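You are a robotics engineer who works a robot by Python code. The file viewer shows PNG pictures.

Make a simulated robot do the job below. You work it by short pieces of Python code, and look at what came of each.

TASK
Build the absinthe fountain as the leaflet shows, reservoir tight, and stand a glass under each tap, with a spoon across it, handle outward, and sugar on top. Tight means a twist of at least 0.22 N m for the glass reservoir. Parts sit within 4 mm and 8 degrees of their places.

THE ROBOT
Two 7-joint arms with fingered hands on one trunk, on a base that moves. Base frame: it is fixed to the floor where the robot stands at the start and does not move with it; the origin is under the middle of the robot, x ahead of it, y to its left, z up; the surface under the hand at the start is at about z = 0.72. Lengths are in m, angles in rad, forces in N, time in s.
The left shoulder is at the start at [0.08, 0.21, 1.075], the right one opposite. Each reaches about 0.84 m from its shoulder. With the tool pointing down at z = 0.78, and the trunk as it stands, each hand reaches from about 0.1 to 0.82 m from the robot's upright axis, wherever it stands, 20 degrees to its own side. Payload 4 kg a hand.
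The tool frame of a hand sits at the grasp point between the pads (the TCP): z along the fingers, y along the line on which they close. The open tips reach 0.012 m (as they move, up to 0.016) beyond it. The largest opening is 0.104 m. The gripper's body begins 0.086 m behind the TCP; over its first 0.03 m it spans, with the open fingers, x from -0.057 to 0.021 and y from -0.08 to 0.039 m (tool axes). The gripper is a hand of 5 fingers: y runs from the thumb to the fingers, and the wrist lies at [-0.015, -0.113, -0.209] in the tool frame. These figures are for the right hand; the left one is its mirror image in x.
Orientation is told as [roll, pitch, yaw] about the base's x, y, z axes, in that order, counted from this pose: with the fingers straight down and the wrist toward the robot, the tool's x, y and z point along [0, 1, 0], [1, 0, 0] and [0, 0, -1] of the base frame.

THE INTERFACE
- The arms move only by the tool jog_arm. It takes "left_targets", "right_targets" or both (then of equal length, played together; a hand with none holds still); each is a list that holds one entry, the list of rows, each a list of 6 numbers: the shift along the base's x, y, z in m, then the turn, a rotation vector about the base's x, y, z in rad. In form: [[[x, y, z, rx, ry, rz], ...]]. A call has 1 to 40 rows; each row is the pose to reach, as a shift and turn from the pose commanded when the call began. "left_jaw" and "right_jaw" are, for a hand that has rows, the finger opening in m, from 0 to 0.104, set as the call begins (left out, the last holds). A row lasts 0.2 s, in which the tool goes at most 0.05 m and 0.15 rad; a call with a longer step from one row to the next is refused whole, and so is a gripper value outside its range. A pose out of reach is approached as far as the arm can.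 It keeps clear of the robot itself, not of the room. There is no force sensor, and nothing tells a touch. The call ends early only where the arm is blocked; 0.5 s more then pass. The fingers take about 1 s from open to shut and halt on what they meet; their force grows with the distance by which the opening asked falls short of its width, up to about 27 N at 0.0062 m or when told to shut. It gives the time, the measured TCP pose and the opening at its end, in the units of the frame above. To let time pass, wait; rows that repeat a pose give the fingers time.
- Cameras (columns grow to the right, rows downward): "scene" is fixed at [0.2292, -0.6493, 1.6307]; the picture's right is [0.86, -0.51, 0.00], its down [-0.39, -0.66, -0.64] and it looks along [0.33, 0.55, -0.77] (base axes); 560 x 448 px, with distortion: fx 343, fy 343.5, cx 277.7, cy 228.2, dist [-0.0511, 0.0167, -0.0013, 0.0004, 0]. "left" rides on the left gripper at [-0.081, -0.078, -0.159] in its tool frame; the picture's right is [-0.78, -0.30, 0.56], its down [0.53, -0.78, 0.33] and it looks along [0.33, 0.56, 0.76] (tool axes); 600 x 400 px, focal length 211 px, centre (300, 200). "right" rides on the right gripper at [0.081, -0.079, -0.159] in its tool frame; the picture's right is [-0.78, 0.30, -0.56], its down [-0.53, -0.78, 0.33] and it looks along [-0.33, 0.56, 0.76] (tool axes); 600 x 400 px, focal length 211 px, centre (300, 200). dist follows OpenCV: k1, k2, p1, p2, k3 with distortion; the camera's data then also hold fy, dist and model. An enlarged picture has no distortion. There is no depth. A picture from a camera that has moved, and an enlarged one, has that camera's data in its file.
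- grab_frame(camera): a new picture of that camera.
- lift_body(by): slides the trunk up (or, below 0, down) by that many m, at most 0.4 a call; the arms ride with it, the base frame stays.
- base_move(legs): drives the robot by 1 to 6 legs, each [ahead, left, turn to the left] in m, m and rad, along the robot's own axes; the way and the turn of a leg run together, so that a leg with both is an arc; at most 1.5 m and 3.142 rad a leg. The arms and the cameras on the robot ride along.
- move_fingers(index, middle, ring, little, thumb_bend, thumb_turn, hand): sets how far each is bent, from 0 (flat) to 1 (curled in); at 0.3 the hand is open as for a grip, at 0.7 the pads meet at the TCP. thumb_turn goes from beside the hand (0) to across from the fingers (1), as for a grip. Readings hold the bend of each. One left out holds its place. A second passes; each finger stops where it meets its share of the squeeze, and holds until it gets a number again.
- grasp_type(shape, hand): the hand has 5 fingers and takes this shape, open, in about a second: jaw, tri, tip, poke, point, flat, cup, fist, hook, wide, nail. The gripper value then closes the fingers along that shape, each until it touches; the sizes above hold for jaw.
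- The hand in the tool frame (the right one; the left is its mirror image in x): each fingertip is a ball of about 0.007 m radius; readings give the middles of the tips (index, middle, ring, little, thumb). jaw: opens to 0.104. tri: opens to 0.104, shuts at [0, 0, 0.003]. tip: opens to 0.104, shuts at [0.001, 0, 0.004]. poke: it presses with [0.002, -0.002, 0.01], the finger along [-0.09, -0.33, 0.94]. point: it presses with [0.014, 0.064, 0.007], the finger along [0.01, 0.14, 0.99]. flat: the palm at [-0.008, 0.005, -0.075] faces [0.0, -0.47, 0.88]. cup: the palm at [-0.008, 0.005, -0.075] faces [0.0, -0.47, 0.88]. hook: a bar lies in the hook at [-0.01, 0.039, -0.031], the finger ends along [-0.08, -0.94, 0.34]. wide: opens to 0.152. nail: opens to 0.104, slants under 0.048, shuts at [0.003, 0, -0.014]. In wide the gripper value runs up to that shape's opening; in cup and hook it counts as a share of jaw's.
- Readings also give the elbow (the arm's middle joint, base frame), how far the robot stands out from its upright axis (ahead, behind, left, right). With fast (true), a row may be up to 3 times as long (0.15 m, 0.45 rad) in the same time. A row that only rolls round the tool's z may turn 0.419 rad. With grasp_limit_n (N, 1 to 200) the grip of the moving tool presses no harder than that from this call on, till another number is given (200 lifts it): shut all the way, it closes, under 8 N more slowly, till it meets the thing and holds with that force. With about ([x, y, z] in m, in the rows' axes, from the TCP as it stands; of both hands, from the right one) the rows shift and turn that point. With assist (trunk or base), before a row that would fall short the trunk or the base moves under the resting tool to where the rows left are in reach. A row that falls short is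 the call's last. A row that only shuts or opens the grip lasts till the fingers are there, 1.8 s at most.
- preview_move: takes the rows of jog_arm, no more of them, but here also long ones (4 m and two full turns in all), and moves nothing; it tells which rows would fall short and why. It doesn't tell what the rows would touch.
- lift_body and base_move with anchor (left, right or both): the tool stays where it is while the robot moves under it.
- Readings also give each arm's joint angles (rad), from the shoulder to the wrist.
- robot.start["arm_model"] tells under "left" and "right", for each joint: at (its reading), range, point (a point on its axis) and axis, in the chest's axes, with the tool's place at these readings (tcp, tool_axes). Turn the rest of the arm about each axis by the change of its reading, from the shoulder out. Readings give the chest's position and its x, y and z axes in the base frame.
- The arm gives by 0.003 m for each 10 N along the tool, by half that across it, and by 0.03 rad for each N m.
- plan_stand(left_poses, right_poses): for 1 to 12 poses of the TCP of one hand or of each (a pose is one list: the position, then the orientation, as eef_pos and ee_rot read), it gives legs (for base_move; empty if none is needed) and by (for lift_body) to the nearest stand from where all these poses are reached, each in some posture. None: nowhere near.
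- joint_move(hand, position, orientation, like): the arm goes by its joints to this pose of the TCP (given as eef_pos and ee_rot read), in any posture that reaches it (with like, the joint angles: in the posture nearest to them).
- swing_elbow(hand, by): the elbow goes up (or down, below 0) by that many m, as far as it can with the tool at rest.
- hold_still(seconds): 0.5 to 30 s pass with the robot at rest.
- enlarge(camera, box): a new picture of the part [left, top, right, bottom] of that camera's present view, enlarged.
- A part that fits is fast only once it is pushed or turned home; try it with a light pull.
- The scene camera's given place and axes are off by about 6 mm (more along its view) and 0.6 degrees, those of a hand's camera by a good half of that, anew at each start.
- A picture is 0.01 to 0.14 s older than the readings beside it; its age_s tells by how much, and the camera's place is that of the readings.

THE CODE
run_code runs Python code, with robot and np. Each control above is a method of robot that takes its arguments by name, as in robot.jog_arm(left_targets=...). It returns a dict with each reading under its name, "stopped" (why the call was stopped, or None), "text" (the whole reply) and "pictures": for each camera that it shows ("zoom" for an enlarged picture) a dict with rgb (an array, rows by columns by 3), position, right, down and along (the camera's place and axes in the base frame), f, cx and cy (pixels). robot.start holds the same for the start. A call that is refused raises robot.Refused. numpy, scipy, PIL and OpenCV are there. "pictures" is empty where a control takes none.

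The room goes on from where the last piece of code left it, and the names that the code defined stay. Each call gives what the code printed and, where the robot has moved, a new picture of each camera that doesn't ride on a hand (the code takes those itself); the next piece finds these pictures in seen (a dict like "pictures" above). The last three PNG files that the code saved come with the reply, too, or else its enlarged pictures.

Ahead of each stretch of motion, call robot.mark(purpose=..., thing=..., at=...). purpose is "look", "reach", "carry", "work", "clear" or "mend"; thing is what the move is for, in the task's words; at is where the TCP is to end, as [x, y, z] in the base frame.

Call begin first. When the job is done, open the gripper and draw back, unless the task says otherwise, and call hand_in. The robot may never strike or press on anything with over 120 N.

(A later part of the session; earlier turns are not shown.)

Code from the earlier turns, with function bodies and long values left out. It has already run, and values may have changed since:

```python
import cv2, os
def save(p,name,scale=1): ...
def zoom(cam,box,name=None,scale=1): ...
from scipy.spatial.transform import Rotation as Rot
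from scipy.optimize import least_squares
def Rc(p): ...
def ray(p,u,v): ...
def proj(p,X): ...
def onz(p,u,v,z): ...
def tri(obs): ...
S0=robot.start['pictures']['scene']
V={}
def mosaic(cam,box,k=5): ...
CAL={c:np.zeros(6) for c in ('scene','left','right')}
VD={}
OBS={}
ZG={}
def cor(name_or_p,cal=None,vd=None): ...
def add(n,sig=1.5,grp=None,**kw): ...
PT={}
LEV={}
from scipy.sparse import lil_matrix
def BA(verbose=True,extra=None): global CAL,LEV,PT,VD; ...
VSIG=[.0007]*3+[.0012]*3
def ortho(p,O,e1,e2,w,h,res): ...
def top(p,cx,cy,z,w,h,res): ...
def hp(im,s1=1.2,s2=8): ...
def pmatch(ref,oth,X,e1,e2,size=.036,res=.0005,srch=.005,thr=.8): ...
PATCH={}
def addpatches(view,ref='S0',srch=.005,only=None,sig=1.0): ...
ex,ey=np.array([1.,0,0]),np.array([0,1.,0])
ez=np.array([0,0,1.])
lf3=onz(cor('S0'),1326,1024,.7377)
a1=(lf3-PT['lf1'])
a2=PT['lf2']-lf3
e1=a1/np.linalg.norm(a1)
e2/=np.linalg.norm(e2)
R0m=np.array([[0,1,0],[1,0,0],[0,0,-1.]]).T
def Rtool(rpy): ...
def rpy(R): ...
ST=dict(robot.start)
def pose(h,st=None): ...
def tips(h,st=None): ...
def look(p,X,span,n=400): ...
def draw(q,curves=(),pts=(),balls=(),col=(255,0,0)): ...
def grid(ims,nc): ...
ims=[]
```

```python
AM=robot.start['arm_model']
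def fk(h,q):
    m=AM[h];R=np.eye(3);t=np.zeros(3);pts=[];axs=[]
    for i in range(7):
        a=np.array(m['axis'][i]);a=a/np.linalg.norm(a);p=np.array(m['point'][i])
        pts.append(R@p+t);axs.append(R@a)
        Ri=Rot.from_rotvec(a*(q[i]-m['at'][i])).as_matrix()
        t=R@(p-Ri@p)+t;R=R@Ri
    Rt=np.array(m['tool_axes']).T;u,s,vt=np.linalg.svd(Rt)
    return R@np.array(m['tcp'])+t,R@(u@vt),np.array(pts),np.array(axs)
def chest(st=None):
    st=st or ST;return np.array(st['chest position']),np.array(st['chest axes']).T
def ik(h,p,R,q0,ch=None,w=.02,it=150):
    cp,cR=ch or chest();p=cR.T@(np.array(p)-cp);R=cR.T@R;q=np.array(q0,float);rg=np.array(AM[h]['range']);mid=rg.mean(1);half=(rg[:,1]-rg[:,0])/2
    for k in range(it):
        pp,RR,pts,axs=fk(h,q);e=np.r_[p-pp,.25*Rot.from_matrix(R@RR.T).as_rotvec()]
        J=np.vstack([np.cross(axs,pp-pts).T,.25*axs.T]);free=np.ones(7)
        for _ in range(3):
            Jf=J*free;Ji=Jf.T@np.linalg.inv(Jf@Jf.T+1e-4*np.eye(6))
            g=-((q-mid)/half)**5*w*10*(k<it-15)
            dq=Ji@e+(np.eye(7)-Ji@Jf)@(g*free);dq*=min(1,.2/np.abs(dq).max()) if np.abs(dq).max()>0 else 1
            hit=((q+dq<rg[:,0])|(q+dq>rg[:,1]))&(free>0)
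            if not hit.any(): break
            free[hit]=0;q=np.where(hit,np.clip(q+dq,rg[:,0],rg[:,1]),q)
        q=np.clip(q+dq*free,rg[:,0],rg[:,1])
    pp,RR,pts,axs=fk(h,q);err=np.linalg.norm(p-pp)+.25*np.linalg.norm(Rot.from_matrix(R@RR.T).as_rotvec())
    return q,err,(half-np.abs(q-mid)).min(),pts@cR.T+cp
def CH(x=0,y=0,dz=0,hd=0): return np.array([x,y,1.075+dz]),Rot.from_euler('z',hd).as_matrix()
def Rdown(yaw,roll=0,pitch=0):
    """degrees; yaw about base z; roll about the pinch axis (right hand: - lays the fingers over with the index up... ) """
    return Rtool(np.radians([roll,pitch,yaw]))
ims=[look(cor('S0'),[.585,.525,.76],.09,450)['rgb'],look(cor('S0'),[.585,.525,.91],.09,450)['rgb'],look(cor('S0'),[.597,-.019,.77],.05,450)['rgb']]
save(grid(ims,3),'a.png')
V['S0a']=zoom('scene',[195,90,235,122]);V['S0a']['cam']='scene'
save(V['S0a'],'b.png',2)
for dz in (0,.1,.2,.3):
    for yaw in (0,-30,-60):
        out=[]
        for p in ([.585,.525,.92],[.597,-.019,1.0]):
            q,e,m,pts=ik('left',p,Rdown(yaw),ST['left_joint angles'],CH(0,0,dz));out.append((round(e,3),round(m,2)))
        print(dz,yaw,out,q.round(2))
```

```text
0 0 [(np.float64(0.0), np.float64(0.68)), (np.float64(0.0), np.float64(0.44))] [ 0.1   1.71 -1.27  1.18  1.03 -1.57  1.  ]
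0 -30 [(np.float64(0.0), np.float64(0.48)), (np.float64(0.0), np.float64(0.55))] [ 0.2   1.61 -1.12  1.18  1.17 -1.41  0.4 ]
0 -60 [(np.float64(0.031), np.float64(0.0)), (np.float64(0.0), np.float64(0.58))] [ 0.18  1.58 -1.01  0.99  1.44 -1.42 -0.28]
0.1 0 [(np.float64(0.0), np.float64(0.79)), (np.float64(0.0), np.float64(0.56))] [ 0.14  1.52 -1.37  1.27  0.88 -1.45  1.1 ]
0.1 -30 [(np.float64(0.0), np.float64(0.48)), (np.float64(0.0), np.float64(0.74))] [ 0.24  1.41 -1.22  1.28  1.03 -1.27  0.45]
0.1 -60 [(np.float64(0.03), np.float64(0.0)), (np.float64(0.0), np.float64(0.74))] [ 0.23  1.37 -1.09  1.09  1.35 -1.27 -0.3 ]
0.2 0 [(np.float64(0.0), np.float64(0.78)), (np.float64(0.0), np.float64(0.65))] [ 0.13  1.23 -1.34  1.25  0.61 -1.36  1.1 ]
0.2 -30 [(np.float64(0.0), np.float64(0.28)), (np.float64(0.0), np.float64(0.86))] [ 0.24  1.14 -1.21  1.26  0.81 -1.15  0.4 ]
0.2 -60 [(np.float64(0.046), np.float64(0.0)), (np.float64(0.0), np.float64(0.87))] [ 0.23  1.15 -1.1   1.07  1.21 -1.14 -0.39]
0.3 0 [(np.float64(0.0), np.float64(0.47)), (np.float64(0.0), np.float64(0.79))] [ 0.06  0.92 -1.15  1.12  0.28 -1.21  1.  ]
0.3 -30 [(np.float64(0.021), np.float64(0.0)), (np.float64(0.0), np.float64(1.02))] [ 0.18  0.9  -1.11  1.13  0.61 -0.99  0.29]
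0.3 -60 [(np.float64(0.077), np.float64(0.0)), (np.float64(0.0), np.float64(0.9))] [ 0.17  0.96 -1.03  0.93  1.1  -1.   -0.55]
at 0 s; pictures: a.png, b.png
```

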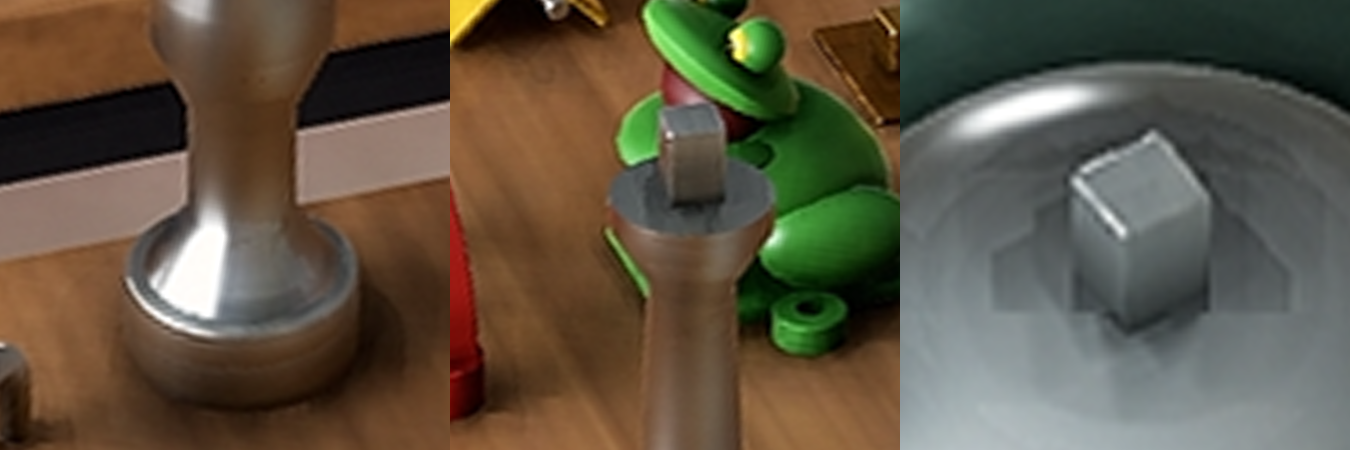

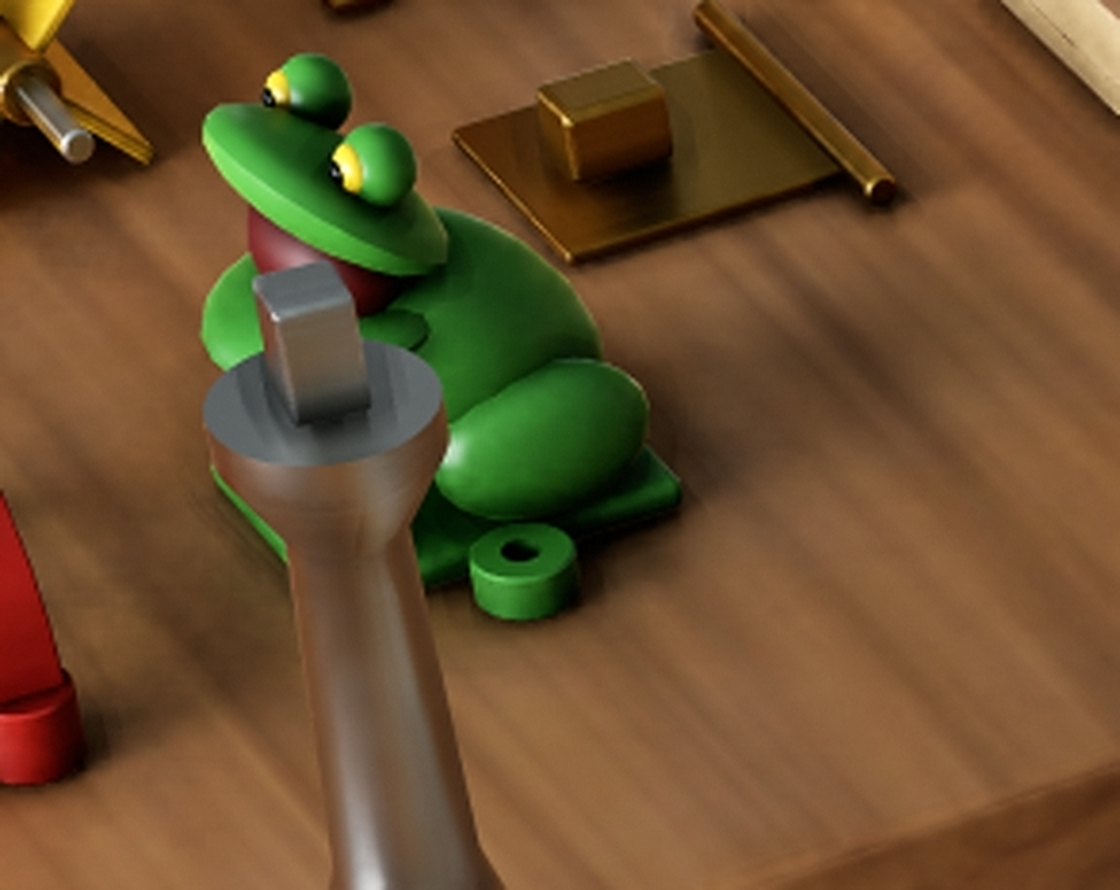

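```python
from scipy.ndimage import map_coordinates
def circ(c,r,a0=0,a1=360,n=60,ax=None):
    a=np.radians(np.linspace(a0,a1,n));P=r*np.c_[np.cos(a),np.sin(a),0*a]
    if ax is not None: P=P@Rot.align_vectors([ax],[ez])[0].as_matrix().T
    return np.array(c)+P
def seg(a,b,n=12): return np.linspace(a,b,n)
def rz(d): return Rot.from_euler('z',d,degrees=True).as_matrix()
def boxc(c,sx,sy,h,yaw):
    R=rz(yaw);T=np.array([[1,1,0],[-1,1,0],[-1,-1,0],[1,-1,0],[1,1,0]])*[sx/2,sy/2,0]@R.T+c
    return [T]+([T-[0,0,h]]+[np.array([t,t-[0,0,h]]) for t in T[:4]] if h else [])
def azim(p,c): d=np.array(p['position'])-np.array(c);return np.degrees(np.arctan2(d[1],d[0]))
def efit(model,x0,views,srch=(8,5,3,2),prior=None,blur=1.0,verbose=True):
    """model(x,p)-> list of polylines; snaps them to the strongest edges"""
    x=np.array(x0,float);G=[cv2.GaussianBlur(p['rgb'].astype(np.float32),(0,0),blur) for p in views]
    for s in srch:
        T=[]
        for p,g in zip(views,G):
            cs=[proj(p,c) for c in model(x,p)];uv=np.vstack(cs);tg=np.vstack([np.gradient(c,axis=0) for c in cs]);tg/=np.linalg.norm(tg,axis=1)[:,None]+1e-9
            nr=np.c_[-tg[:,1],tg[:,0]];t=np.arange(-s-1,s+1.01,.25);Q=uv[:,None]+t[None,:,None]*nr[:,None]
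            I=np.stack([map_coordinates(g[...,k],[Q[...,1],Q[...,0]],order=1,mode='nearest') for k in range(3)],-1)
            D=np.linalg.norm(I[:,4:]-I[:,:-4],axis=2)*np.exp(-(t[2:-2]/s)**2*.4);k=D.argmax(1);w=D.max(1)
            T.append((uv+t[2:-2][k][:,None]*nr,nr,np.clip(w/12,0,1)*(k>0)*(k<D.shape[1]-1)))
        def res(x):
            r=[((np.vstack([proj(p,c) for c in model(x,p)])-q)*nr).sum(1)*w for p,(q,nr,w) in zip(views,T)]
            if prior is not None: r.append((x-x0)/np.array(prior))
            return np.concatenate(r)
        o=least_squares(res,x,loss='soft_l1',f_scale=max(.5,s/5),x_scale='jac');x=o.x
    if verbose: print('fit',x,'med|res| %.2f'%np.median(np.abs(o.fun)))
    return x
def pfit(model,x0,obs,prior=None):
    """obs: list of (view,u,v); model(x) -> list of 3D points in the same order"""
    f=lambda x:np.r_[np.concatenate([proj(p,X)[0]-[u,v] for (p,u,v),X in zip(obs,model(x))]),((x-x0)/np.array(prior) if prior is not None else [])]
    o=least_squares(f,np.array(x0,float),x_scale='jac');print('pfit',o.x,'res',o.fun.round(1));return o.x
# base: rings
def ringsm(x,p): return [circ([x[0]+x[4]*np.cos(np.radians(x[3]+45+90*k)),x[1]+x[4]*np.sin(np.radians(x[3]+45+90*k)),x[2]],x[5]) for k in range(4)]
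vs=[cor(v) for v in ('S0','L0','R0')]
xb=efit(ringsm,[.597,-.02,.749,1.3,.103,.038],vs,srch=(6,4,3,3))
ims=[draw(look(p,[.597,-.02,.75],.33,600),ringsm(xb,p)) for p in vs[::2]]
save(grid(ims,2),'a.png')
# column foot
print(tri([(cor('S0'),331,262),(cor('L0'),338,928)]))
def footm(x,p):
    a=azim(p,x[:3]);return [circ(x[:3],x[3],a-80,a+80) ] if p['cam']=='scene' else [circ(x[:3],x[3],a-20,a+110)]
Sa=cor('S0a')
cc=[.583,.524]
for z in (.90,.91,.92): print(onz(Sa,323/2,402/2,z))
ims=[draw(look(p,[.585,.525,.76],.09,450),[circ([.584,.524,.748],.023),circ([.584,.524,.73],.023)]) for p in vs[:2]]
save(grid(ims,2),'b.png')
```

```text
fit [ 0.5976 -0.0215  0.7478  1.3453  0.1035  0.0372] med|res| 0.62
(array([0.5901, 0.5238, 0.7477]), [0.0015, 0.0015])
[0.597  0.5517 0.9   ]
[0.5919 0.5352 0.91  ]
[0.5869 0.5187 0.92  ]
at 0 s; pictures: a.png, b.png
```

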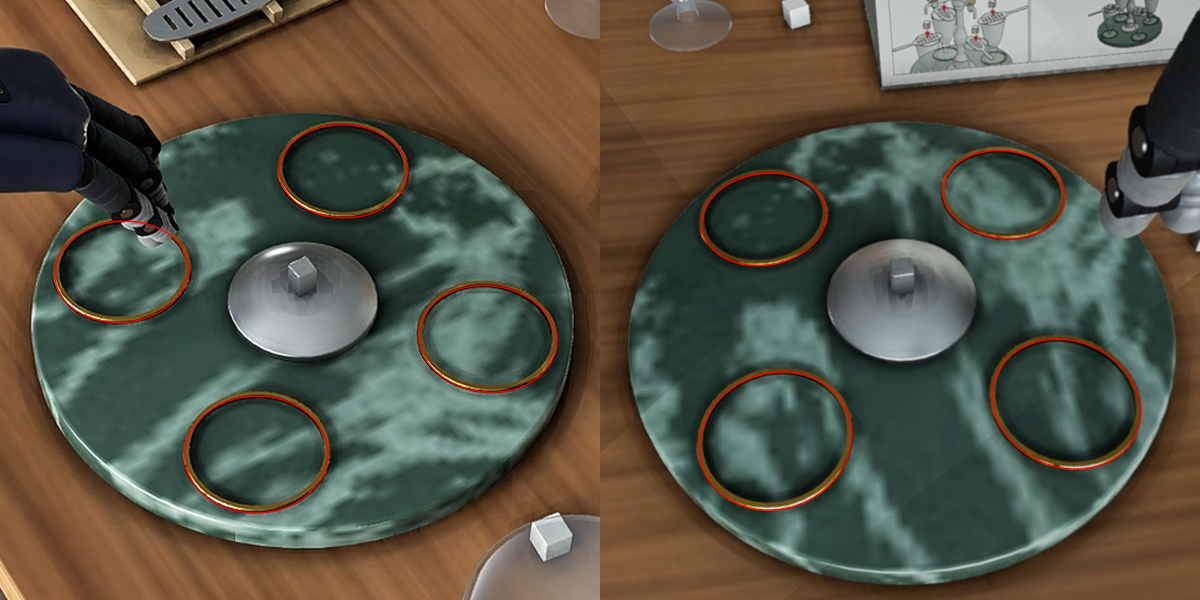

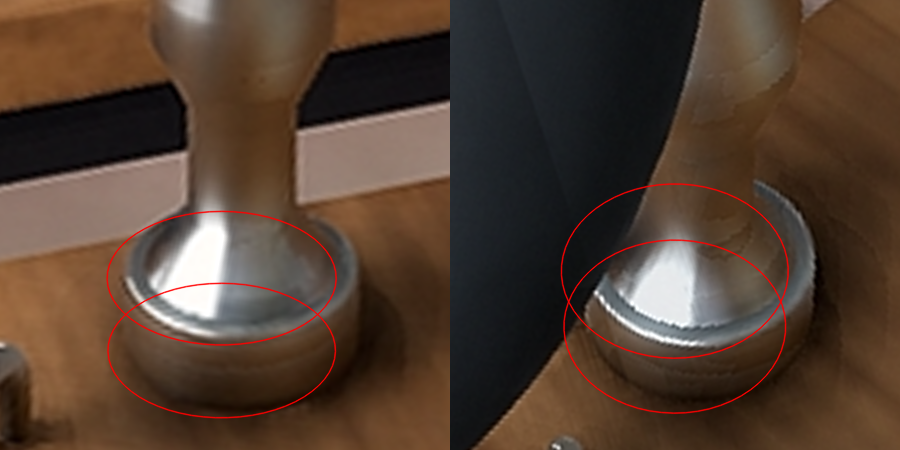

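```python
c4=np.array([onz(Sa,u/2,v/2,.935) for u,v in ((253,280),(326,261),(352,290),(270,315))]);print(c4,c4.mean(0))
print([np.degrees(np.arctan2(*(c4[j]-c4[i])[1::-1])) for i,j in ((0,1),(3,2))])
from scipy.ndimage import gaussian_filter1d
LOG=[]
def upd(r,show=True):
    global ST
    ST={**ST,**{k:v for k,v in r.items() if k!='pictures'}};LOG.append(ST)
    if r.get('stopped'): print('STOPPED:',r['stopped']);print(r['text'][:600])
    return r
def st(h=None):
    for h_ in ([h] if h else ['left','right']):
        print(h_,'t',ST['t'],ST[h_+'_eef_pos'],np.degrees(ST[h_+'_ee_rot']).round(1),'w',ST[h_+'_width'],ST[h_+'_shape'],'q',np.round(ST[h_+'_joint angles'],2),'elb',ST[h_+'_elbow'])
def dense(p0,R0,wps,vl=.04,va=.125,rnd=.7):
    P=[np.array(p0,float)];Rs=[R0];S=[0]
    for w in wps:
        p,R=w[0],w[1];k=w[2] if len(w)>2 else 1
        p=P[-1] if p is None else np.array(p,float);R=Rs[-1] if R is None else R
        d=max(np.linalg.norm(p-P[-1])/vl,Rot.from_matrix(R@Rs[-1].T).magnitude()/va,1e-3)/k
        P.append(p);Rs.append(R);S.append(S[-1]+d)
    from scipy.spatial.transform import Slerp
    s=np.linspace(0,S[-1],max(40,int(S[-1]*20)));PP=np.array([np.interp(s,S,np.array(P)[:,i]) for i in range(3)]).T
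    Q=Slerp(S,Rot.from_matrix(Rs))(s).as_quat()
    for i in range(1,len(Q)):
        if Q[i]@Q[i-1]<0: Q[i]*=-1
    if len(wps)>1 and rnd>0:
        A=np.c_[PP,Q];n=len(A);E=np.vstack([2*A[0]-A[:0:-1],A,2*A[-1]-A[-2::-1]]);A=gaussian_filter1d(E,min(rnd/(s[1]-s[0]),n/8),axis=0)[n-1:2*n-1];PP,Q=A[:,:3],A[:,3:]
    return s,PP,Q
def sample(dn,n):
    s,PP,Q=dn;t=np.arange(1,n+1)/n;a=min(.5,1.6/n)
    u=np.where(t<a,t**2/(2*a),np.where(t>1-a,1-a-(1-t)**2/(2*a),t-a/2))/(1-a)*s[-1]
    A=np.array([np.interp(u,s,c) for c in np.c_[PP,Q].T]).T
    return [(a_[:3],Rot.from_quat(a_[3:]).as_matrix()) for a_ in A]
def plan(left=None,right=None,n=None,**kw):
    D={h:dense(*pose(h),w,**kw) for h,w in (('left',left),('right',right)) if w}
    L=max(d[0][-1] for d in D.values());n=max(n or 0,int(np.ceil(L+1.6)) if L>.6 else 2 if L>.1 else 1)
    return {h:sample(d,n) for h,d in D.items()}
def torows(ps,p0,R0): return [[float(x) for x in np.r_[p-p0,Rot.from_matrix(R@R0.T).as_rotvec()]] for p,R in ps]
def prev(left=None,right=None,**kw):
    P=plan(left,right,**kw);a={}
    for h,ps in P.items():
        k=int(np.ceil(len(ps)/40));a[h+'_targets']=[torows(ps[::-1][::k][::-1],*pose(h))]
    r=robot.preview_move(**a);print(len(ps),'rows:',r['text']);return r
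def go(left=None,right=None,n=None,lj=None,rj=None,hold=0,lim=None,extra={},**kw):
    P=plan(left,right,n,**kw);ref={h:pose(h) for h in P}
    P={h:ps+[ps[-1]]*hold for h,ps in P.items()};N=len(next(iter(P.values())))
    for i in range(0,N,40):
        a={h+'_targets':[torows(ps[i:i+40],*ref[h])] for h,ps in P.items()};a.update(extra)
        if i==0:
            if lj is not None:a['left_jaw']=lj
            if rj is not None:a['right_jaw']=rj
            if lim is not None:a['grasp_limit_n']=lim
        r=upd(robot.jog_arm(**a));ref={h:ps[min(i+39,N-1)] for h,ps in P.items()}
        if r.get('stopped'): break
    for h in P:
        st(h);e=P[h][-1][0]-pose(h)[0]
        if np.linalg.norm(e)>.002: print('  off by',e)
    return r
def rel(h,d=(0,0,0),rv=(0,0,0),n=None,jaw=None,lim=None,hold=0,about=None,v=.02):
    d=np.array(d,float);rv=np.array(rv,float);n=n or max(1,int(np.ceil(max(np.linalg.norm(d)/v,np.linalg.norm(rv)/.1))))
    rows=[[float(x) for x in np.r_[d,rv]*(i+1)/n] for i in range(n)];rows+=[rows[-1]]*hold
    a={h+'_targets':[rows]}
    if jaw is not None:a[h+'_jaw']=jaw
    if lim is not None:a['grasp_limit_n']=lim
    if about is not None:a['about']=[float(x) for x in about]
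    r=upd(robot.jog_arm(**a));st(h);return r
def mark(pu,th,at): robot.mark(purpose=pu,thing=th,at=[float(x) for x in at])
prev(left=[([.589,.523,.995],Rdown(0))])
```

```text
[[0.5829 0.5279 0.935 ]
 [0.5936 0.5273 0.935 ]
 [0.5938 0.5185 0.935 ]
 [0.5815 0.5183 0.935 ]] [0.588 0.523 0.935]
[np.float64(-3.1033773889581693), np.float64(0.9730697945622164)]
9 rows: every row is in reach
left fingertips at the last pose, as now bent (base frame): [[0.646, 0.516, 0.993], [0.647, 0.533, 0.992], [0.648, 0.55, 0.996], [0.645, 0.565, 1.015], [0.529, 0.522, 0.994]]
at 0 s; pictures: scene
```

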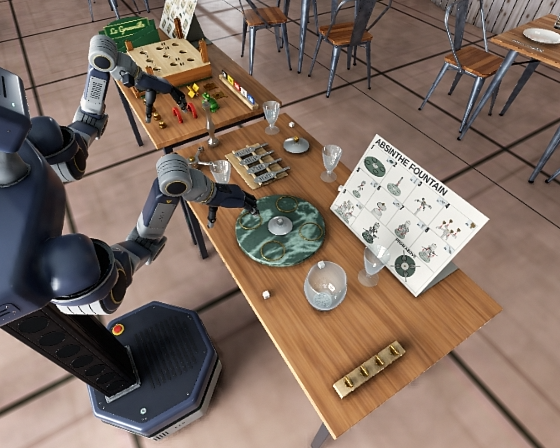

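```python
mark('reach','column',[.589,.523,.927])
upd(robot.grasp_type(shape='tip',hand='left'));print(ST['left_fingertips'],ST['left_bend'])
go(left=[([.589,.523,.985],Rdown(0))],lj=.04)
print(ST['left_fingertips'],ST['left_bend'])
def grab(cam,name=None):
    p=robot.grab_frame(camera=cam)['pictures'][cam];p['cam']=cam
    if name: V[name]=p
    return p
def campose(p,h):
    t,R=pose(h);return R.T@(p['position']-t),(Rot.from_matrix(R.T@Rc(p)).as_rotvec())
p=grab('left');save(p,'a.png',2);print(campose(p,'left'))
print(ST['text'])
```

```text
[[-0.0016, 0.0583, 0.0029], [0.0093, -0.0035, -0.0435], [0.0247, -0.0065, -0.0521], [0.0374, -0.0075, -0.0551], [-0.0009, -0.0592, 0.0016]] [0.31, 0.9, 0.93, 0.92, 0.3, 0.97]
left t 3.5 [0.5883, 0.5231, 0.985] [0.2 0.1 0. ] w 0.0392 tip q [ 1.03  1.51 -0.85  0.9   1.2  -1.44 -0.27] elb [0.2179, 0.4709, 1.0469]
[[0.0001, 0.0282, 0.004], [0.0098, -0.0038, -0.0466], [0.0251, -0.007, -0.0559], [0.036, -0.0085, -0.0622], [-0.0001, -0.0279, 0.0028]] [0.53, 0.93, 0.95, 0.96, 0.54, 1.0]
(array([-0.0823, -0.0788, -0.1587]), array([-0.6718, -0.6736, -2.5066]))
t: 3.5
left_eef_pos: [0.5883, 0.5231, 0.985]
left_ee_rot: [0.004, 0.002, 0.0]
left_width: 0.0392
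left_shape: tip
left_bend: [0.53, 0.93, 0.95, 0.96, 0.54, 1.0]
left_fingertips: [[0.0001, 0.0282, 0.004], [0.0098, -0.0038, -0.0466], [0.0251, -0.007, -0.0559], [0.036, -0.0085, -0.0622], [-0.0001, -0.0279, 0.0028]]
left_joint angles: [1.035, 1.508, -0.853, 0.899, 1.201, -1.442, -0.269]
left_elbow: [0.2179, 0.4709, 1.0469]
right_eef_pos: [0.4206, -0.0736, 0.943]
right_ee_rot: [-0.003, 0.003, 0.001]
right_width: 0.1035
right_shape: jaw
right_bend: [0.3, 0.3, 0.3, 0.3, 0.3, 0.97]
right_fingertips: [[0.0061, 0.0584, 0.0038], [-0.0111, 0.059, 0.0033], [-0.0284, 0.0585, 0.0006], [-0.0431, 0.0564, -0.0185], [0.0, -0.0593, 0.0025]]
right_joint angles: [-1.045, 0.956, 0.623, 2.093, -0.887, -2.011, -0.284]
right_elbow: [0.1873, 0.0013, 0.8888]
left joints allow a turn about the tool's z of: [0.698, -2.094]
trunk travel left (down, up): [-0.45, 0.39]
robot x, y, heading: [-0.0028, 0.0015, -0.003]
stands out: [0.639, 0.27, 0.585, 0.298]
chest position: [0.0033, 0.0021, 1.0766]
chest axes: [[1.0, 0.0, -0.0024], [0.0, 1.0, -0.0018], [0.0024, 0.0018, 1.0]]
at 3 s; pictures: scene, a.png
```

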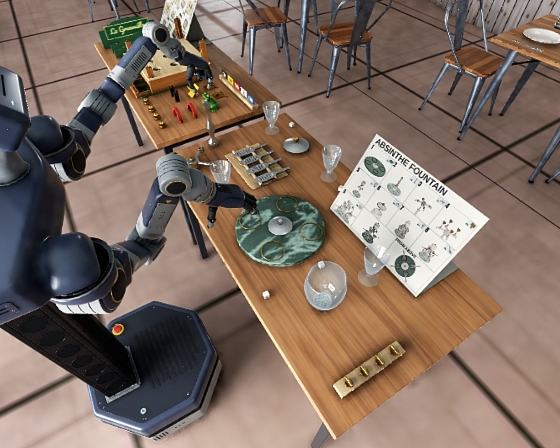

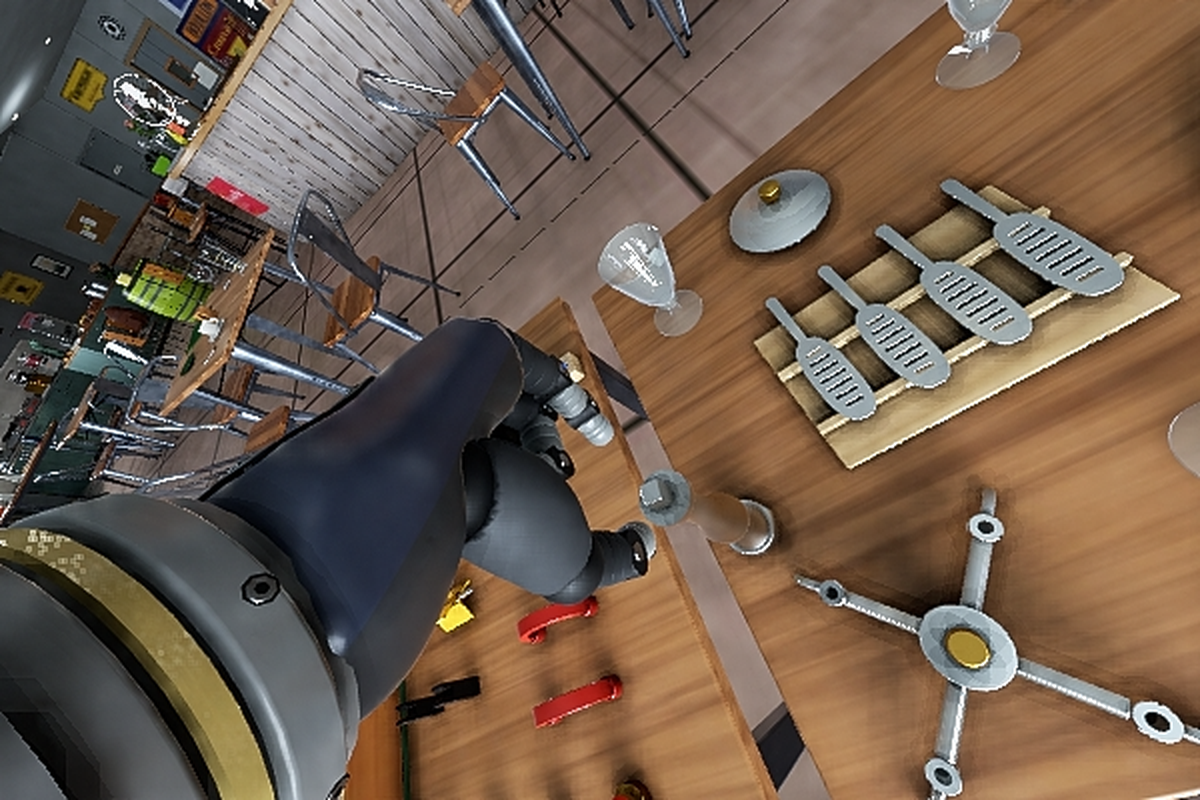

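```python
def view(name,cam,box,k=4):
    V[name]=mosaic(cam,box,k);V[name]['st']=ST
    if cam!='scene': print(name,'cam in tool',campose(V[name],cam))
    return V[name]
V['L0']['st']=V['R0']['st']=robot.start
view('L1','left',[290,0,600,400],4)
addpatches('L1')
def crops(items,span=.03,n=260,nc=5,name='a.png'):
    """items: (view,X); aimed crops with a cross at X; returns the virtual cameras"""
    qs=[look(cor(v),X,span,n) for v,X in items];save(grid([draw(q,pts=[X]) for q,(v,X) in zip(qs,items)],nc),name);return qs
save(V['L1'],'a.png')
```

```text
L1 cam in tool (array([-0.0823, -0.0788, -0.1587]), array([-0.6718, -0.6736, -2.5066]))
L1 matched 0
at 3 s; pictures: a.png
```

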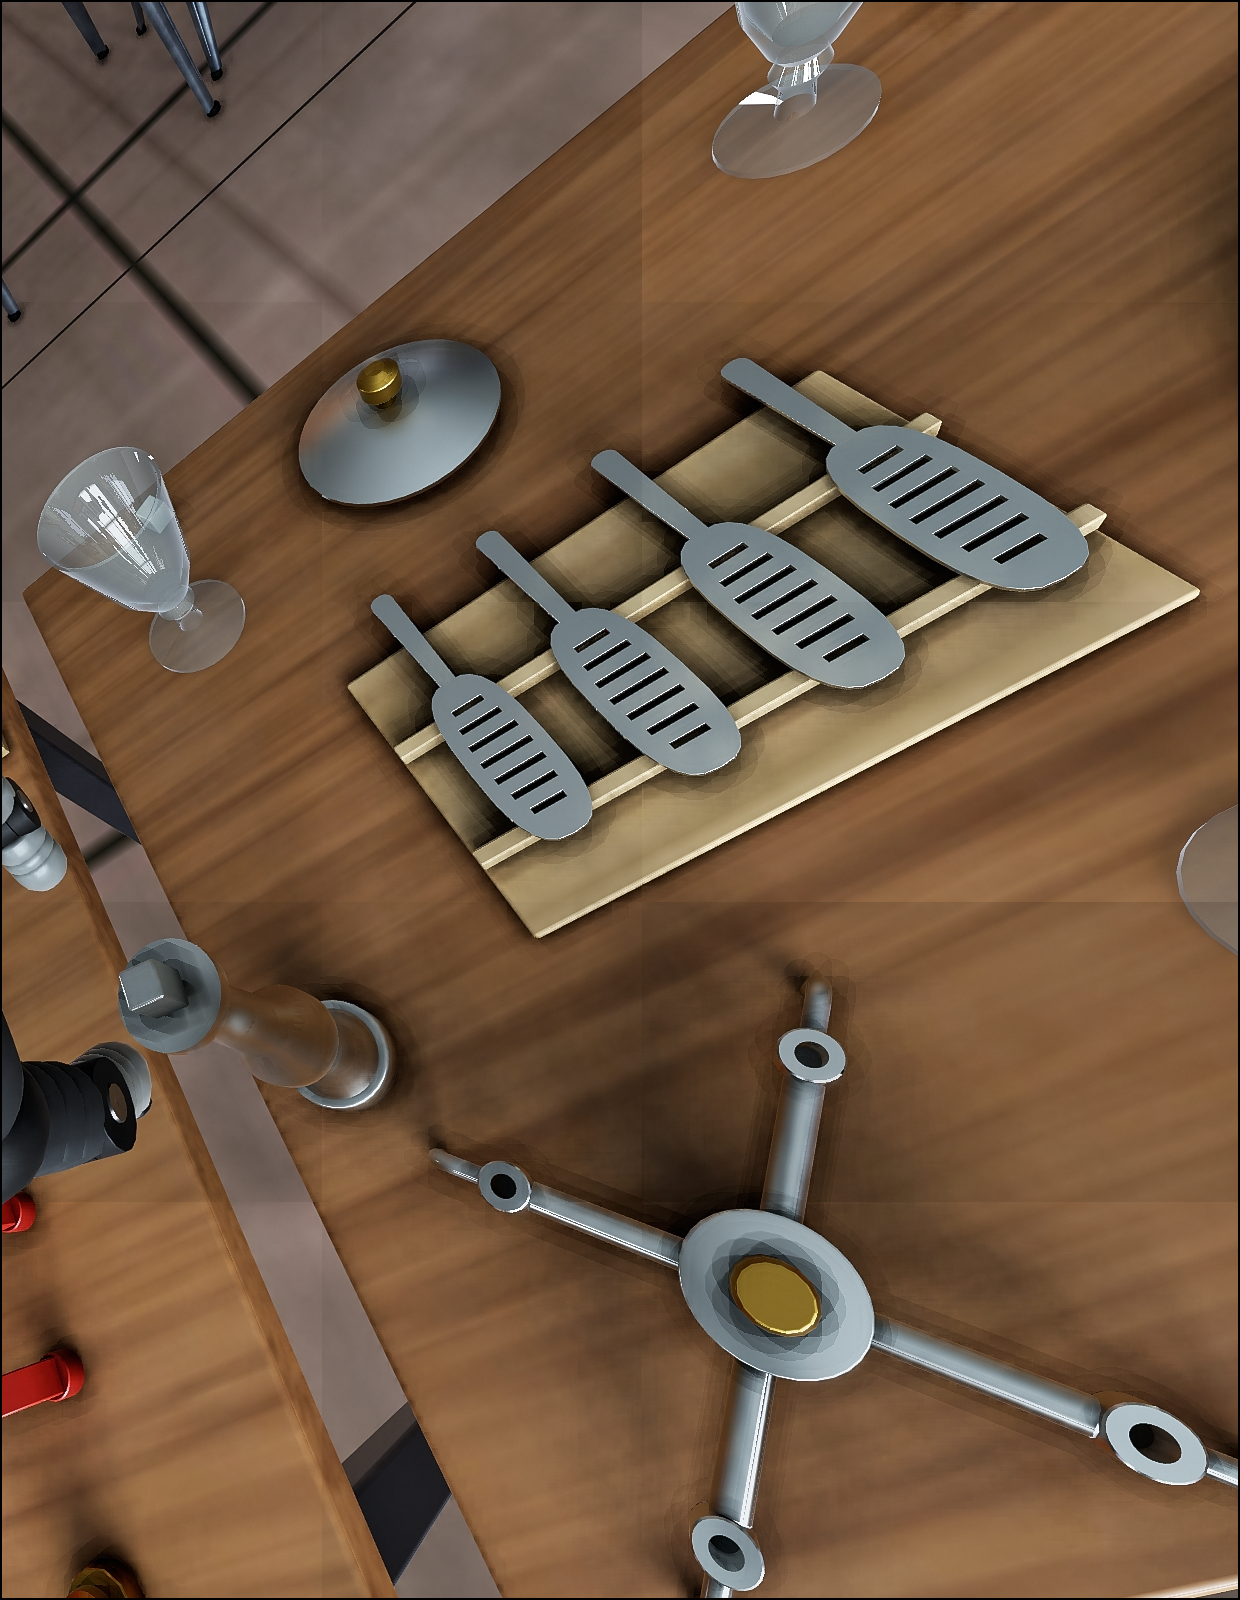

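```python
add('bd1',L1=(1197,590));add('bd2',L1=(817,371));add('bd3',L1=(537,934));add('bd4',L1=(348,685))
add('stud',1,L1=(777,1297))
add('hA',1,L1=(812,1055),L0=(548,906),S0=(320,371),grp='hole');add('hB',1,L1=(504,1186),L0=(402,996),S0=(267,296),grp='hole');add('hC',1,L1=(1155,1443),L0=(638,1086),grp='hole')
add('cpeg',L1=(143,985),S0a=(150,143.5));add('tfl',2,L1=(23,594),S0=(685,124));add('knob',L1=(378,374),L0=(414,476),S0=(738,244))
for i,(a,b,c) in enumerate(zip([(728,366),(597,456),(482,537),(378,599)],[(606,481),(536,537),(469,589),(408,630)],[(707,392),(666,350),(629,311),(600,274)])): add(f'ht{i}',L1=a,L0=b,S0=c,grp='spoon')
add('ht0',R0=(765,158));add('ht1',R0=(647,63))
for i in range(-10,11):
    for j in range(-20,21):
        x,y=.70+i*.03,j*.03
        if .41<x<.97 and abs(y)<.57 and np.hypot(x-.598,y+.021)>.2 and not(.56<x<.83 and .15<y<.47) and not (x>.76 and -.48<y<.0): PATCH[f't{i}_{j}']=(np.array([x,y,.731]),ex,ey,'table')
BA()
for n in ('cpeg','stud','hA','hB','hC','knob','tfl','peg','ht0','ht3'): print(n,PT[n])
```

```text
S0 97 med px 0.15 max 2.2 
L0 37 med px 0.49 max 2.5 [-0.1443 -0.6898  0.8947  0.3863 -0.5366 -0.9831]
R0 84 med px 0.11 max 2.4 [-0.146   0.1526  0.0589 -0.506   0.3026  0.2023]
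L1 15 med px 0.58 max 1.1 [-0.1481  0.5902 -0.8979 -0.105   0.7715  0.7123]
S0a 1 med px 0.10 max 0.1 
scene [  2.1   4.8  -9.6 -11.8  -5.4  -0.4] sd [2.7 2.4 3.9 1.7 2.1 2.1]
left [-2.9 -1.  -0.1  3.1  2.6 -3. ] sd [1.8 1.7 2.3 2.  2.1 2.1]
right [-1.4  1.5  1.5 -5.6  3.4  2.2] sd [1.7 1.6 2.2 2.2 2.3 2.1]
{'board': np.float64(0.7289482364576528), 'hole': np.float64(0.7556844276232867), 'marble': np.float64(0.7405449231110713), 'rb': np.float64(0.25468117090220665), 'spoon': np.float64(0.739490952873222)} bad []
cpeg [0.5939 0.5262 0.9312]
stud [0.4687 0.4338 0.7678]
hA [0.5249 0.3803 0.7556]
hB [0.5229 0.49   0.7558]
hC [0.4153 0.378  0.7556]
knob [0.8886 0.3281 0.7735]
tfl [0.9889 0.5797 0.7201]
peg [ 0.6018 -0.0231  0.7722]
ht0 [0.7892 0.2168 0.7393]
ht3 [0.7901 0.3939 0.7394]
at 3 s; pictures: none, as the robot has not moved
```

```python
def zat(cam,X,half=40,name=None):
    """enlarged picture round the base-frame point X"""
    p=cor(dict(S0,cam='scene')) if cam=='scene' else cor(grab(cam))
    u,v=proj(p,X)[0];W,H=(560,448) if cam=='scene' else (600,400);hw,hh=half,half*H/W
    u=np.clip(u,hw,W-hw);v=np.clip(v,hh,H-hh)
    z=zoom(cam,[u-hw,v-hh,u+hw,v+hh]);z['cam']=cam;z['st']=ST
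    if name: V[name]=z
    return z
s=zat('scene',[.59,.525,.96],25);l=zat('left',[.59,.525,.96],60)
T=tips('left');cp_=PT['cpeg']
ims=[draw(look(cor(p),[.59,.525,.96],.11,550),boxc(cp_,.011,.011,.018,0),balls=[(t,.007) for t in T[[0,4]]]) for p in (s,l)]
save(grid(ims,2),'a.png')
def colm(x,p): return [circ([x[0],x[1],x[2]],x[3])] if p['cam']=='left' else [circ(x[:3],x[3],azim(p,x[:3])-120,azim(p,x[:3])+120)]
xc=efit(colm,[cp_[0],cp_[1],cp_[2]-.018,.0168],[cor('L1'),cor('S0a')])
O=[cp_[0],cp_[1],cp_[2]]
ims=[draw(top(cor(v),*O,400,400,.0001) if 0 else dict(look(cor(v),O,.05,400)),colm(xc,cor(v))+boxc(cp_,.011,.011,0,0)) for v in ('L1','S0a')]+[top(cor(l),*O,400,400,.00006)]
save(grid(ims,3),'b.png')
```

```text
fit [0.5946 0.5271 0.9132 0.0168] med|res| 0.29
at 3 s; pictures: a.png, b.png
```

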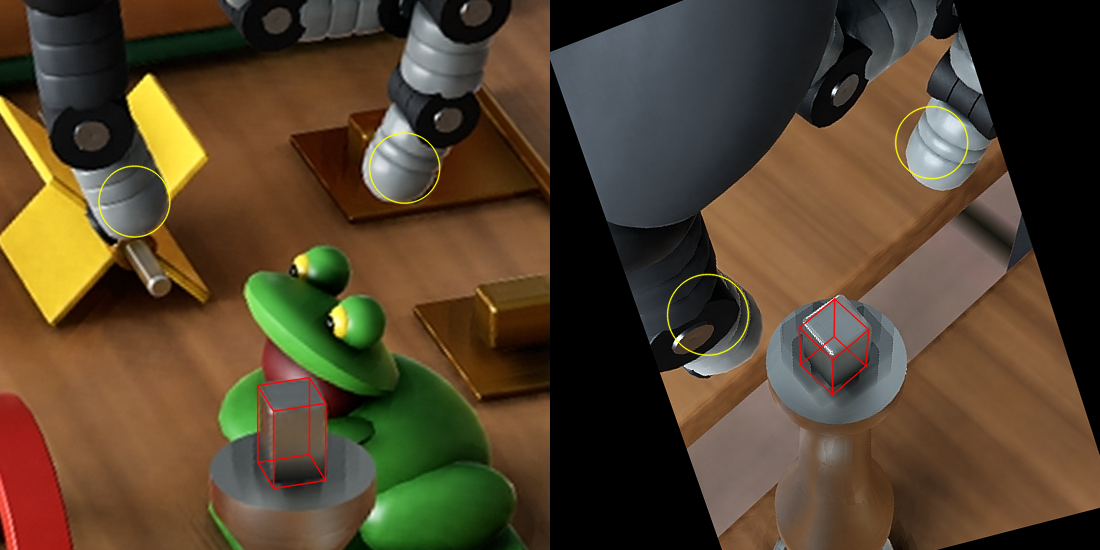

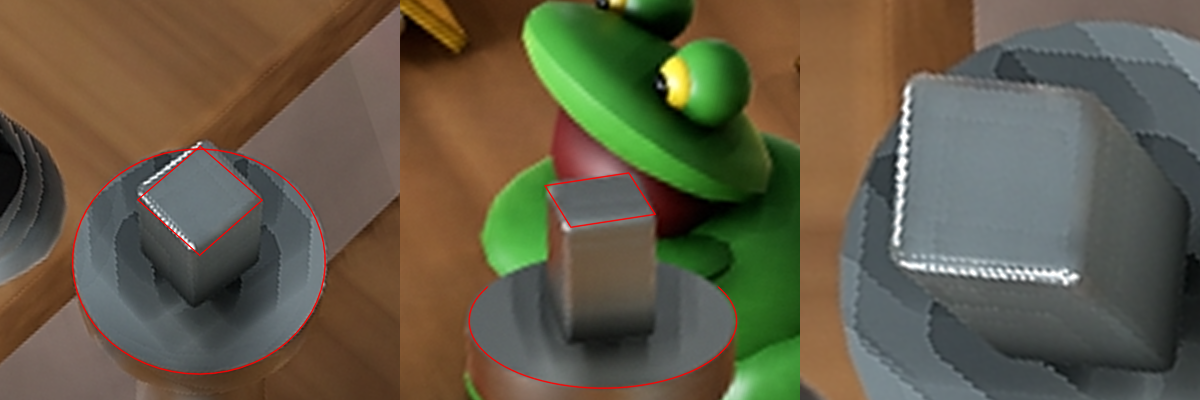

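```python
view('R1','right',[150,60,420,280],4)
print(campose(V['R1'],'right'));print(V['R0']['position'],V['R1']['position'],Rot.from_matrix(Rc(V['R0']).T@Rc(V['R1'])).as_rotvec())
addpatches('R1');BA()
for v in ('R0','R1'): print(v,cor(v)['position'],V[v]['st']['right_eef_pos'])
for v in ('L0','L1'): print(v,cor(v)['position'],V[v]['st']['left_eef_pos'])
for s_ in LOG: print(s_['t'],s_['right_eef_pos'],s_['right_ee_rot'],s_['left_eef_pos'],s_['chest position'],s_['robot x, y, heading'])
for s_ in [robot.start]+LOG:
    for h in ('left','right'):
        cp,cR=chest(s_);print(h,(cR@fk(h,s_[h+'_joint angles'])[0]+cp-s_[h+'_eef_pos'])*1000)
```

```text
R1 cam in tool (array([ 0.0824, -0.0777, -0.159 ]), array([-0.6725,  0.674 ,  2.508 ]))
(array([ 0.0824, -0.0777, -0.159 ]), array([-0.6725,  0.674 ,  2.508 ]))
[0.3437 0.0091 1.1018] [0.3433 0.0092 1.102 ] [-0.001   0.0003 -0.0007]
R1 matched 52
S0 101 med px 0.17 max 2.8 
L0 37 med px 0.49 max 2.5 [-0.1512 -0.6922  0.8765  0.393  -0.526  -0.9972]
R0 84 med px 0.10 max 2.5 [-0.1329  0.0478  0.0582 -0.3468  0.338   0.1068]
L1 15 med px 0.57 max 1.1 [-0.1351  0.5953 -0.8774 -0.1122  0.7744  0.7154]
R1 52 med px 0.08 max 1.3 [-0.0107  0.1078  0.0023 -0.1896 -0.0287  0.0822]
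S0a 1 med px 0.10 max 0.1 
scene [  2.1   4.5  -9.7 -12.2  -5.3  -0.5] sd [2.7 2.3 3.9 1.7 2.  2. ]
left [-2.8 -1.  -0.   3.1  2.8 -3.1] sd [1.8 1.7 2.3 2.  2.1 2.1]
right [-1.4  1.5  1.5 -6.   3.4  2.1] sd [1.7 1.6 2.1 2.1 2.1 2. ]
{'board': np.float64(0.7288461214491563), 'hole': np.float64(0.7555407026492393), 'marble': np.float64(0.7405785002316173), 'rb': np.float64(0.2546038058036785), 'spoon': np.float64(0.7393693300528841)} bad []
R0 [0.3429 0.0089 1.0992] [0.4228, -0.0727, 0.9431]
R1 [0.3424 0.0089 1.0995] [0.4206, -0.0736, 0.943]
L0 [0.325  0.2532 1.1988] [0.4024, 0.3324, 1.0376]
L1 [0.5105 0.442  1.146 ] [0.5883, 0.5231, 0.985]
0.9 [0.4206, -0.0735, 0.943] [-0.003, 0.003, 0.001] [0.4021, 0.3326, 1.038] [0.0028, 0.0024, 1.0753] [-0.0028, 0.0015, -0.003]
3.5 [0.4206, -0.0736, 0.943] [-0.003, 0.003, 0.001] [0.5883, 0.5231, 0.985] [0.0033, 0.0021, 1.0766] [-0.0028, 0.0015, -0.003]
left [-1.6203 -0.9985  2.0039]
right [-2.7256 -1.2484  1.1267]
left [-1.7641 -0.9545  1.8429]
right [-1.0813 -0.415   1.3138]
left [-1.5949 -1.5935  1.6951]
right [-1.2142 -0.9265  0.2861]
at 3 s; pictures: 101_zoom.png, 102_zoom.png, 103_zoom.png
```

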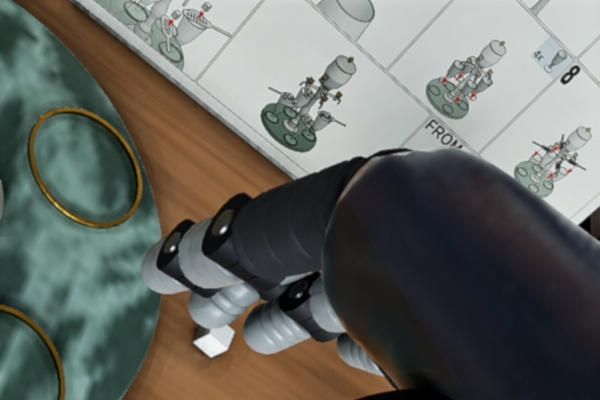

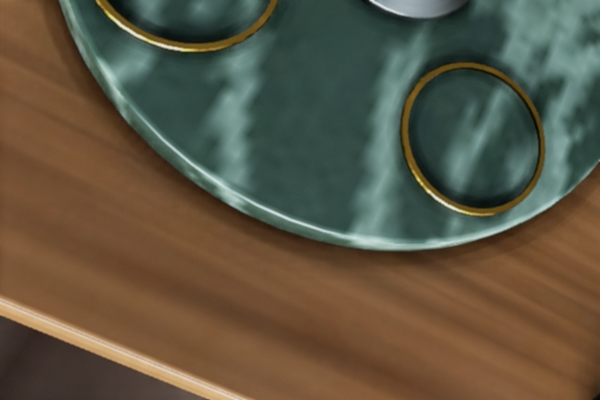

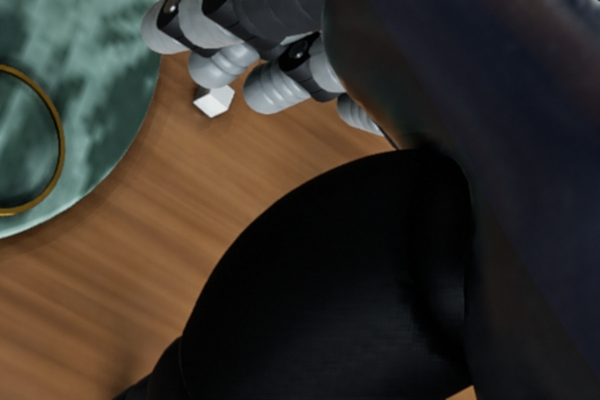

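```python
def pose_rd(h,st=None):
    st=st or ST; return np.array(st[h+'_eef_pos']),Rtool(st[h+'_ee_rot'])
MS={'left':[],'right':[]}
for v in ('L0','L1','R0','R1'):
    h=V[v]['cam'];t,R=pose_rd(h,V[v]['st']);MS[h].append(np.r_[R.T@(V[v]['position']-t),Rot.from_matrix(R.T@Rc(V[v])).as_rotvec()])
print(MS)
MOUNT={'left':(np.array([-.0813,-.0784,-.159]),Rot.from_rotvec(np.mean(MS['left'],0)[3:]).as_matrix()),'right':(np.array([.0813,-.0786,-.159]),Rot.from_rotvec(np.mean(MS['right'],0)[3:]).as_matrix())}
def toolof(p):
    t,R=MOUNT[p['cam']];Rt=Rc(p)@R.T;return np.array(p['position'])-Rt@t,Rt
CUR={}
def refresh():
    for h in ('left','right'):
        p=grab(h);CUR[h]=p;t,R=pose_rd(h);MS[h].append(np.r_[R.T@(p['position']-t),Rot.from_matrix(R.T@Rc(p)).as_rotvec()])
def pose(h,st=None): return toolof(CUR[h]) if st is None else pose_rd(h,st)
def tips(h):
    p,R=pose(h);return p+np.array(ST[h+'_fingertips'])@R.T
def upd(r):
    global ST
    ST={**ST,**{k:v for k,v in r.items() if k!='pictures'}};LOG.append(ST);refresh()
    if r.get('stopped'): print('STOPPED:',r['stopped']);print(r['text'][:500])
    return r
def st(h=None):
    for h_ in ([h] if h else ['left','right']):
        p,R=pose(h_);print(h_,'t',ST['t'],p,np.degrees(rpy(R)).round(1),'w',ST[h_+'_width'],ST[h_+'_shape'],'q',np.round(ST[h_+'_joint angles'],2),'elb',np.round(ST[h_+'_elbow'],2))
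def nopic(): save(np.zeros((8,8,3),np.uint8),'n.png')
refresh();st()
FQ=[]
for v,ks in (('L0',(0,1,2,4)),('L1',(0,4)),('R0',(0,1,2,4))):
    p=V[v];t,R=toolof(p);F=np.array(p['st'][p['cam']+'_fingertips'])
    for k in ks: FQ.append((v,F[k],look(cor(v),t+R@F[k],.03,240),t+R@F[k]))
save(grid([draw(q,balls=[(X,.007)]) for v,F,q,X in FQ],5),'a.png')
```

```text
{'left': [array([-0.0814, -0.0805, -0.1592, -0.6759, -0.6719, -2.5053]), array([-0.0823, -0.0788, -0.1587, -0.6718, -0.6736, -2.5066])], 'right': [array([ 0.0814, -0.0795, -0.1587, -0.6717,  0.6755,  2.5082]), array([ 0.0824, -0.0777, -0.159 , -0.6725,  0.674 ,  2.508 ])]}
left t 3.5 [0.5879 0.5219 0.9845] [ 0.1  0.1 -0. ] w 0.0392 tip q [ 1.03  1.51 -0.85  0.9   1.2  -1.44 -0.27] elb [0.22 0.47 1.05]
right t 3.5 [ 0.4214 -0.0726  0.943 ] [-0.2  0.2  0.1] w 0.1035 jaw q [-1.04  0.96  0.62  2.09 -0.89 -2.01 -0.28] elb [0.19 0.   0.89]
at 3 s; pictures: a.png
```

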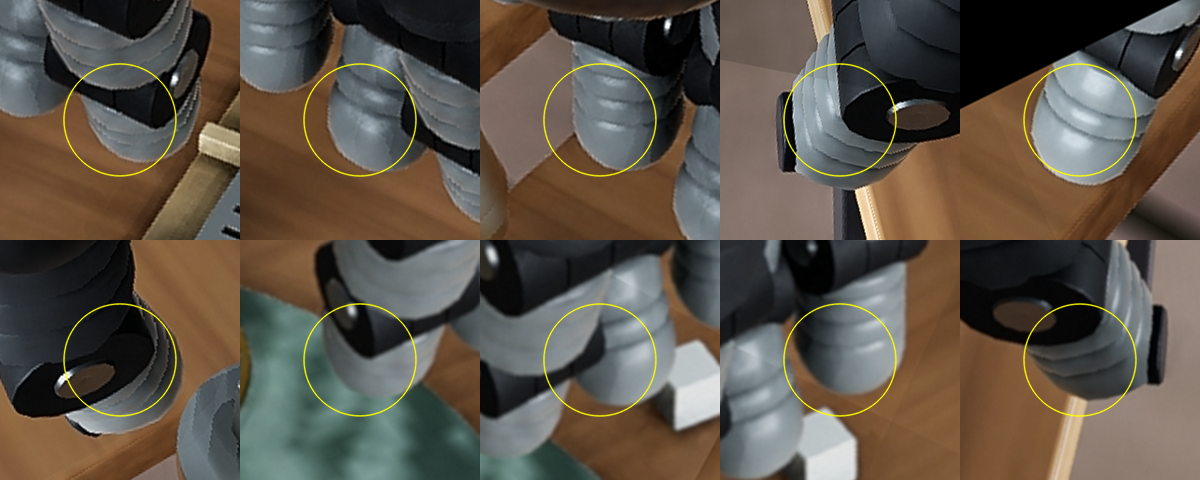

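```python
FT=[]
for (v,F,q,X),(u,w) in zip(FQ,[(143,108),(141,118),(148,116),(125,133),(127,131),(127,138),(141,105),(142,113),(132,103),(136,105)]):
    o,d=ray(q,u,w);c=Rc(cor(v)).T@d;FT.append((V[v]['cam'],F,c[:2]/c[2]))
def extra(cal,vd):
    r=[]
    for h,F,xy in FT:
        t,R=MOUNT[h];c=cal[h];Pc=(R@Rot.from_rotvec(c[3:]).as_matrix()).T@(F-(t+R@c[:3]))
        r.append((Pc[:2]/Pc[2]-xy)*Pc[2]/.0012)
    return np.concatenate(r)
VSIG=[.00025]*3+[.0005]*3
for v in ('L0','R0','L1'): addpatches(v,only='t')
BA(extra=extra);print(extra(CAL,VD).round(1))
for n in ('cpeg','stud','hA','hB','hC','knob','tfl','peg','ht0','ht3'): print(n,PT[n])
```

```text
L0 matched 0
R0 matched 0
L1 matched 0
S0 101 med px 0.17 max 2.9 
L0 37 med px 0.58 max 2.6 [-0.0355 -0.3955  0.2086  0.4672 -0.168  -0.5132]
R0 84 med px 0.09 max 2.5 [-0.0362  0.0647  0.0155 -0.1195  0.108   0.0586]
L1 15 med px 0.68 max 1.1 [-0.0748  0.2989 -0.1769 -0.2979  0.1725  0.4629]
R1 52 med px 0.09 max 1.3 [-0.0211  0.0613 -0.0238 -0.0881 -0.0395 -0.0048]
S0a 1 med px 0.54 max 0.5 
scene [  1.8   5.  -10.9 -12.5  -4.1  -0.1] sd [2.2 1.8 2.4 1.5 1.7 1.4]
left [-4.6  1.   3.6  4.7  3.1 -3.6] sd [0.6 0.6 1.1 1.6 1.6 1.3]
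right [-3.9  0.7  3.1 -6.8  4.4  2.6] sd [0.6 0.6 1.  1.7 1.9 1.3]
{'board': np.float64(0.7245320690916047), 'hole': np.float64(0.7512157947140815), 'marble': np.float64(0.7366804822506468), 'rb': np.float64(0.24814201841494393), 'spoon': np.float64(0.7351875603933039)} bad []
[ 0.8  0.6  0.1  0.1 -0.1  0.9  0.4  0.   0.  -0.4 -0.3  0.9 -0.6 -0.5  0.2 -1.1 -0.1  0.2  0.5 -0.8]
cpeg [0.5962 0.5299 0.9278]
stud [0.4707 0.4372 0.7635]
hA [0.527  0.3835 0.7512]
hB [0.525  0.4936 0.7514]
hC [0.417  0.3812 0.7511]
knob [0.8925 0.3309 0.7694]
tfl [0.9937 0.5837 0.7154]
peg [ 0.6038 -0.0219  0.7684]
ht0 [0.7926 0.219  0.735 ]
ht3 [0.7935 0.397  0.7351]
at 3 s; pictures: none, as the robot has not moved
```

```python
xc=efit(colm,[.5965,.5305,.910,.0168],[cor('L1'),cor('S0a')])
tgt=np.array([.5964,.5302,.9228])
mark('reach','column',tgt)
go(left=[(tgt+[0,0,.025],Rdown(-4)),(tgt,None,.6)],lj=.03)
def two(X,span,cams=('scene','left'),curves=(),hs=('left',),n=500,name='a.png',pts=()):
    ims=[];out=[]
    for c in cams:
        pos=S0['position'] if c=='scene' else CUR[c]['position'];f=343 if c=='scene' else 211
        half=max(20,span/np.linalg.norm(np.array(X)-pos)*f*(.7 if c=='scene' else 1.15));half=min(half,290)
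        z=zat(c,X,half);q=look(cor(z),X,span,n);out.append((cor(z),q))
        ims.append(draw(q,curves,pts,balls=[(t,.007) for h in hs for t in (tips(h)[[0,4]] if ST[h+'_shape'] in('tip','nail') else tips(h))]))
    save(grid(ims,len(ims)),name);return out
o=two([.596,.53,.92],.075,curves=boxc([.5964,.5302,.928],.0115,.0115,.018,-4))
```

```text
fit [0.5969 0.5308 0.9097 0.0169] med|res| 0.22
left t 5.4 [0.598  0.5286 0.9251] [-0.3 -0.1 -3.9] w 0.03 tip q [ 1.02  1.4  -0.85  0.85  1.19 -1.36 -0.41] elb [0.22 0.47 1.01]
  off by [-0.0016  0.0016 -0.0023]
at 5 s; pictures: scene, a.png
```

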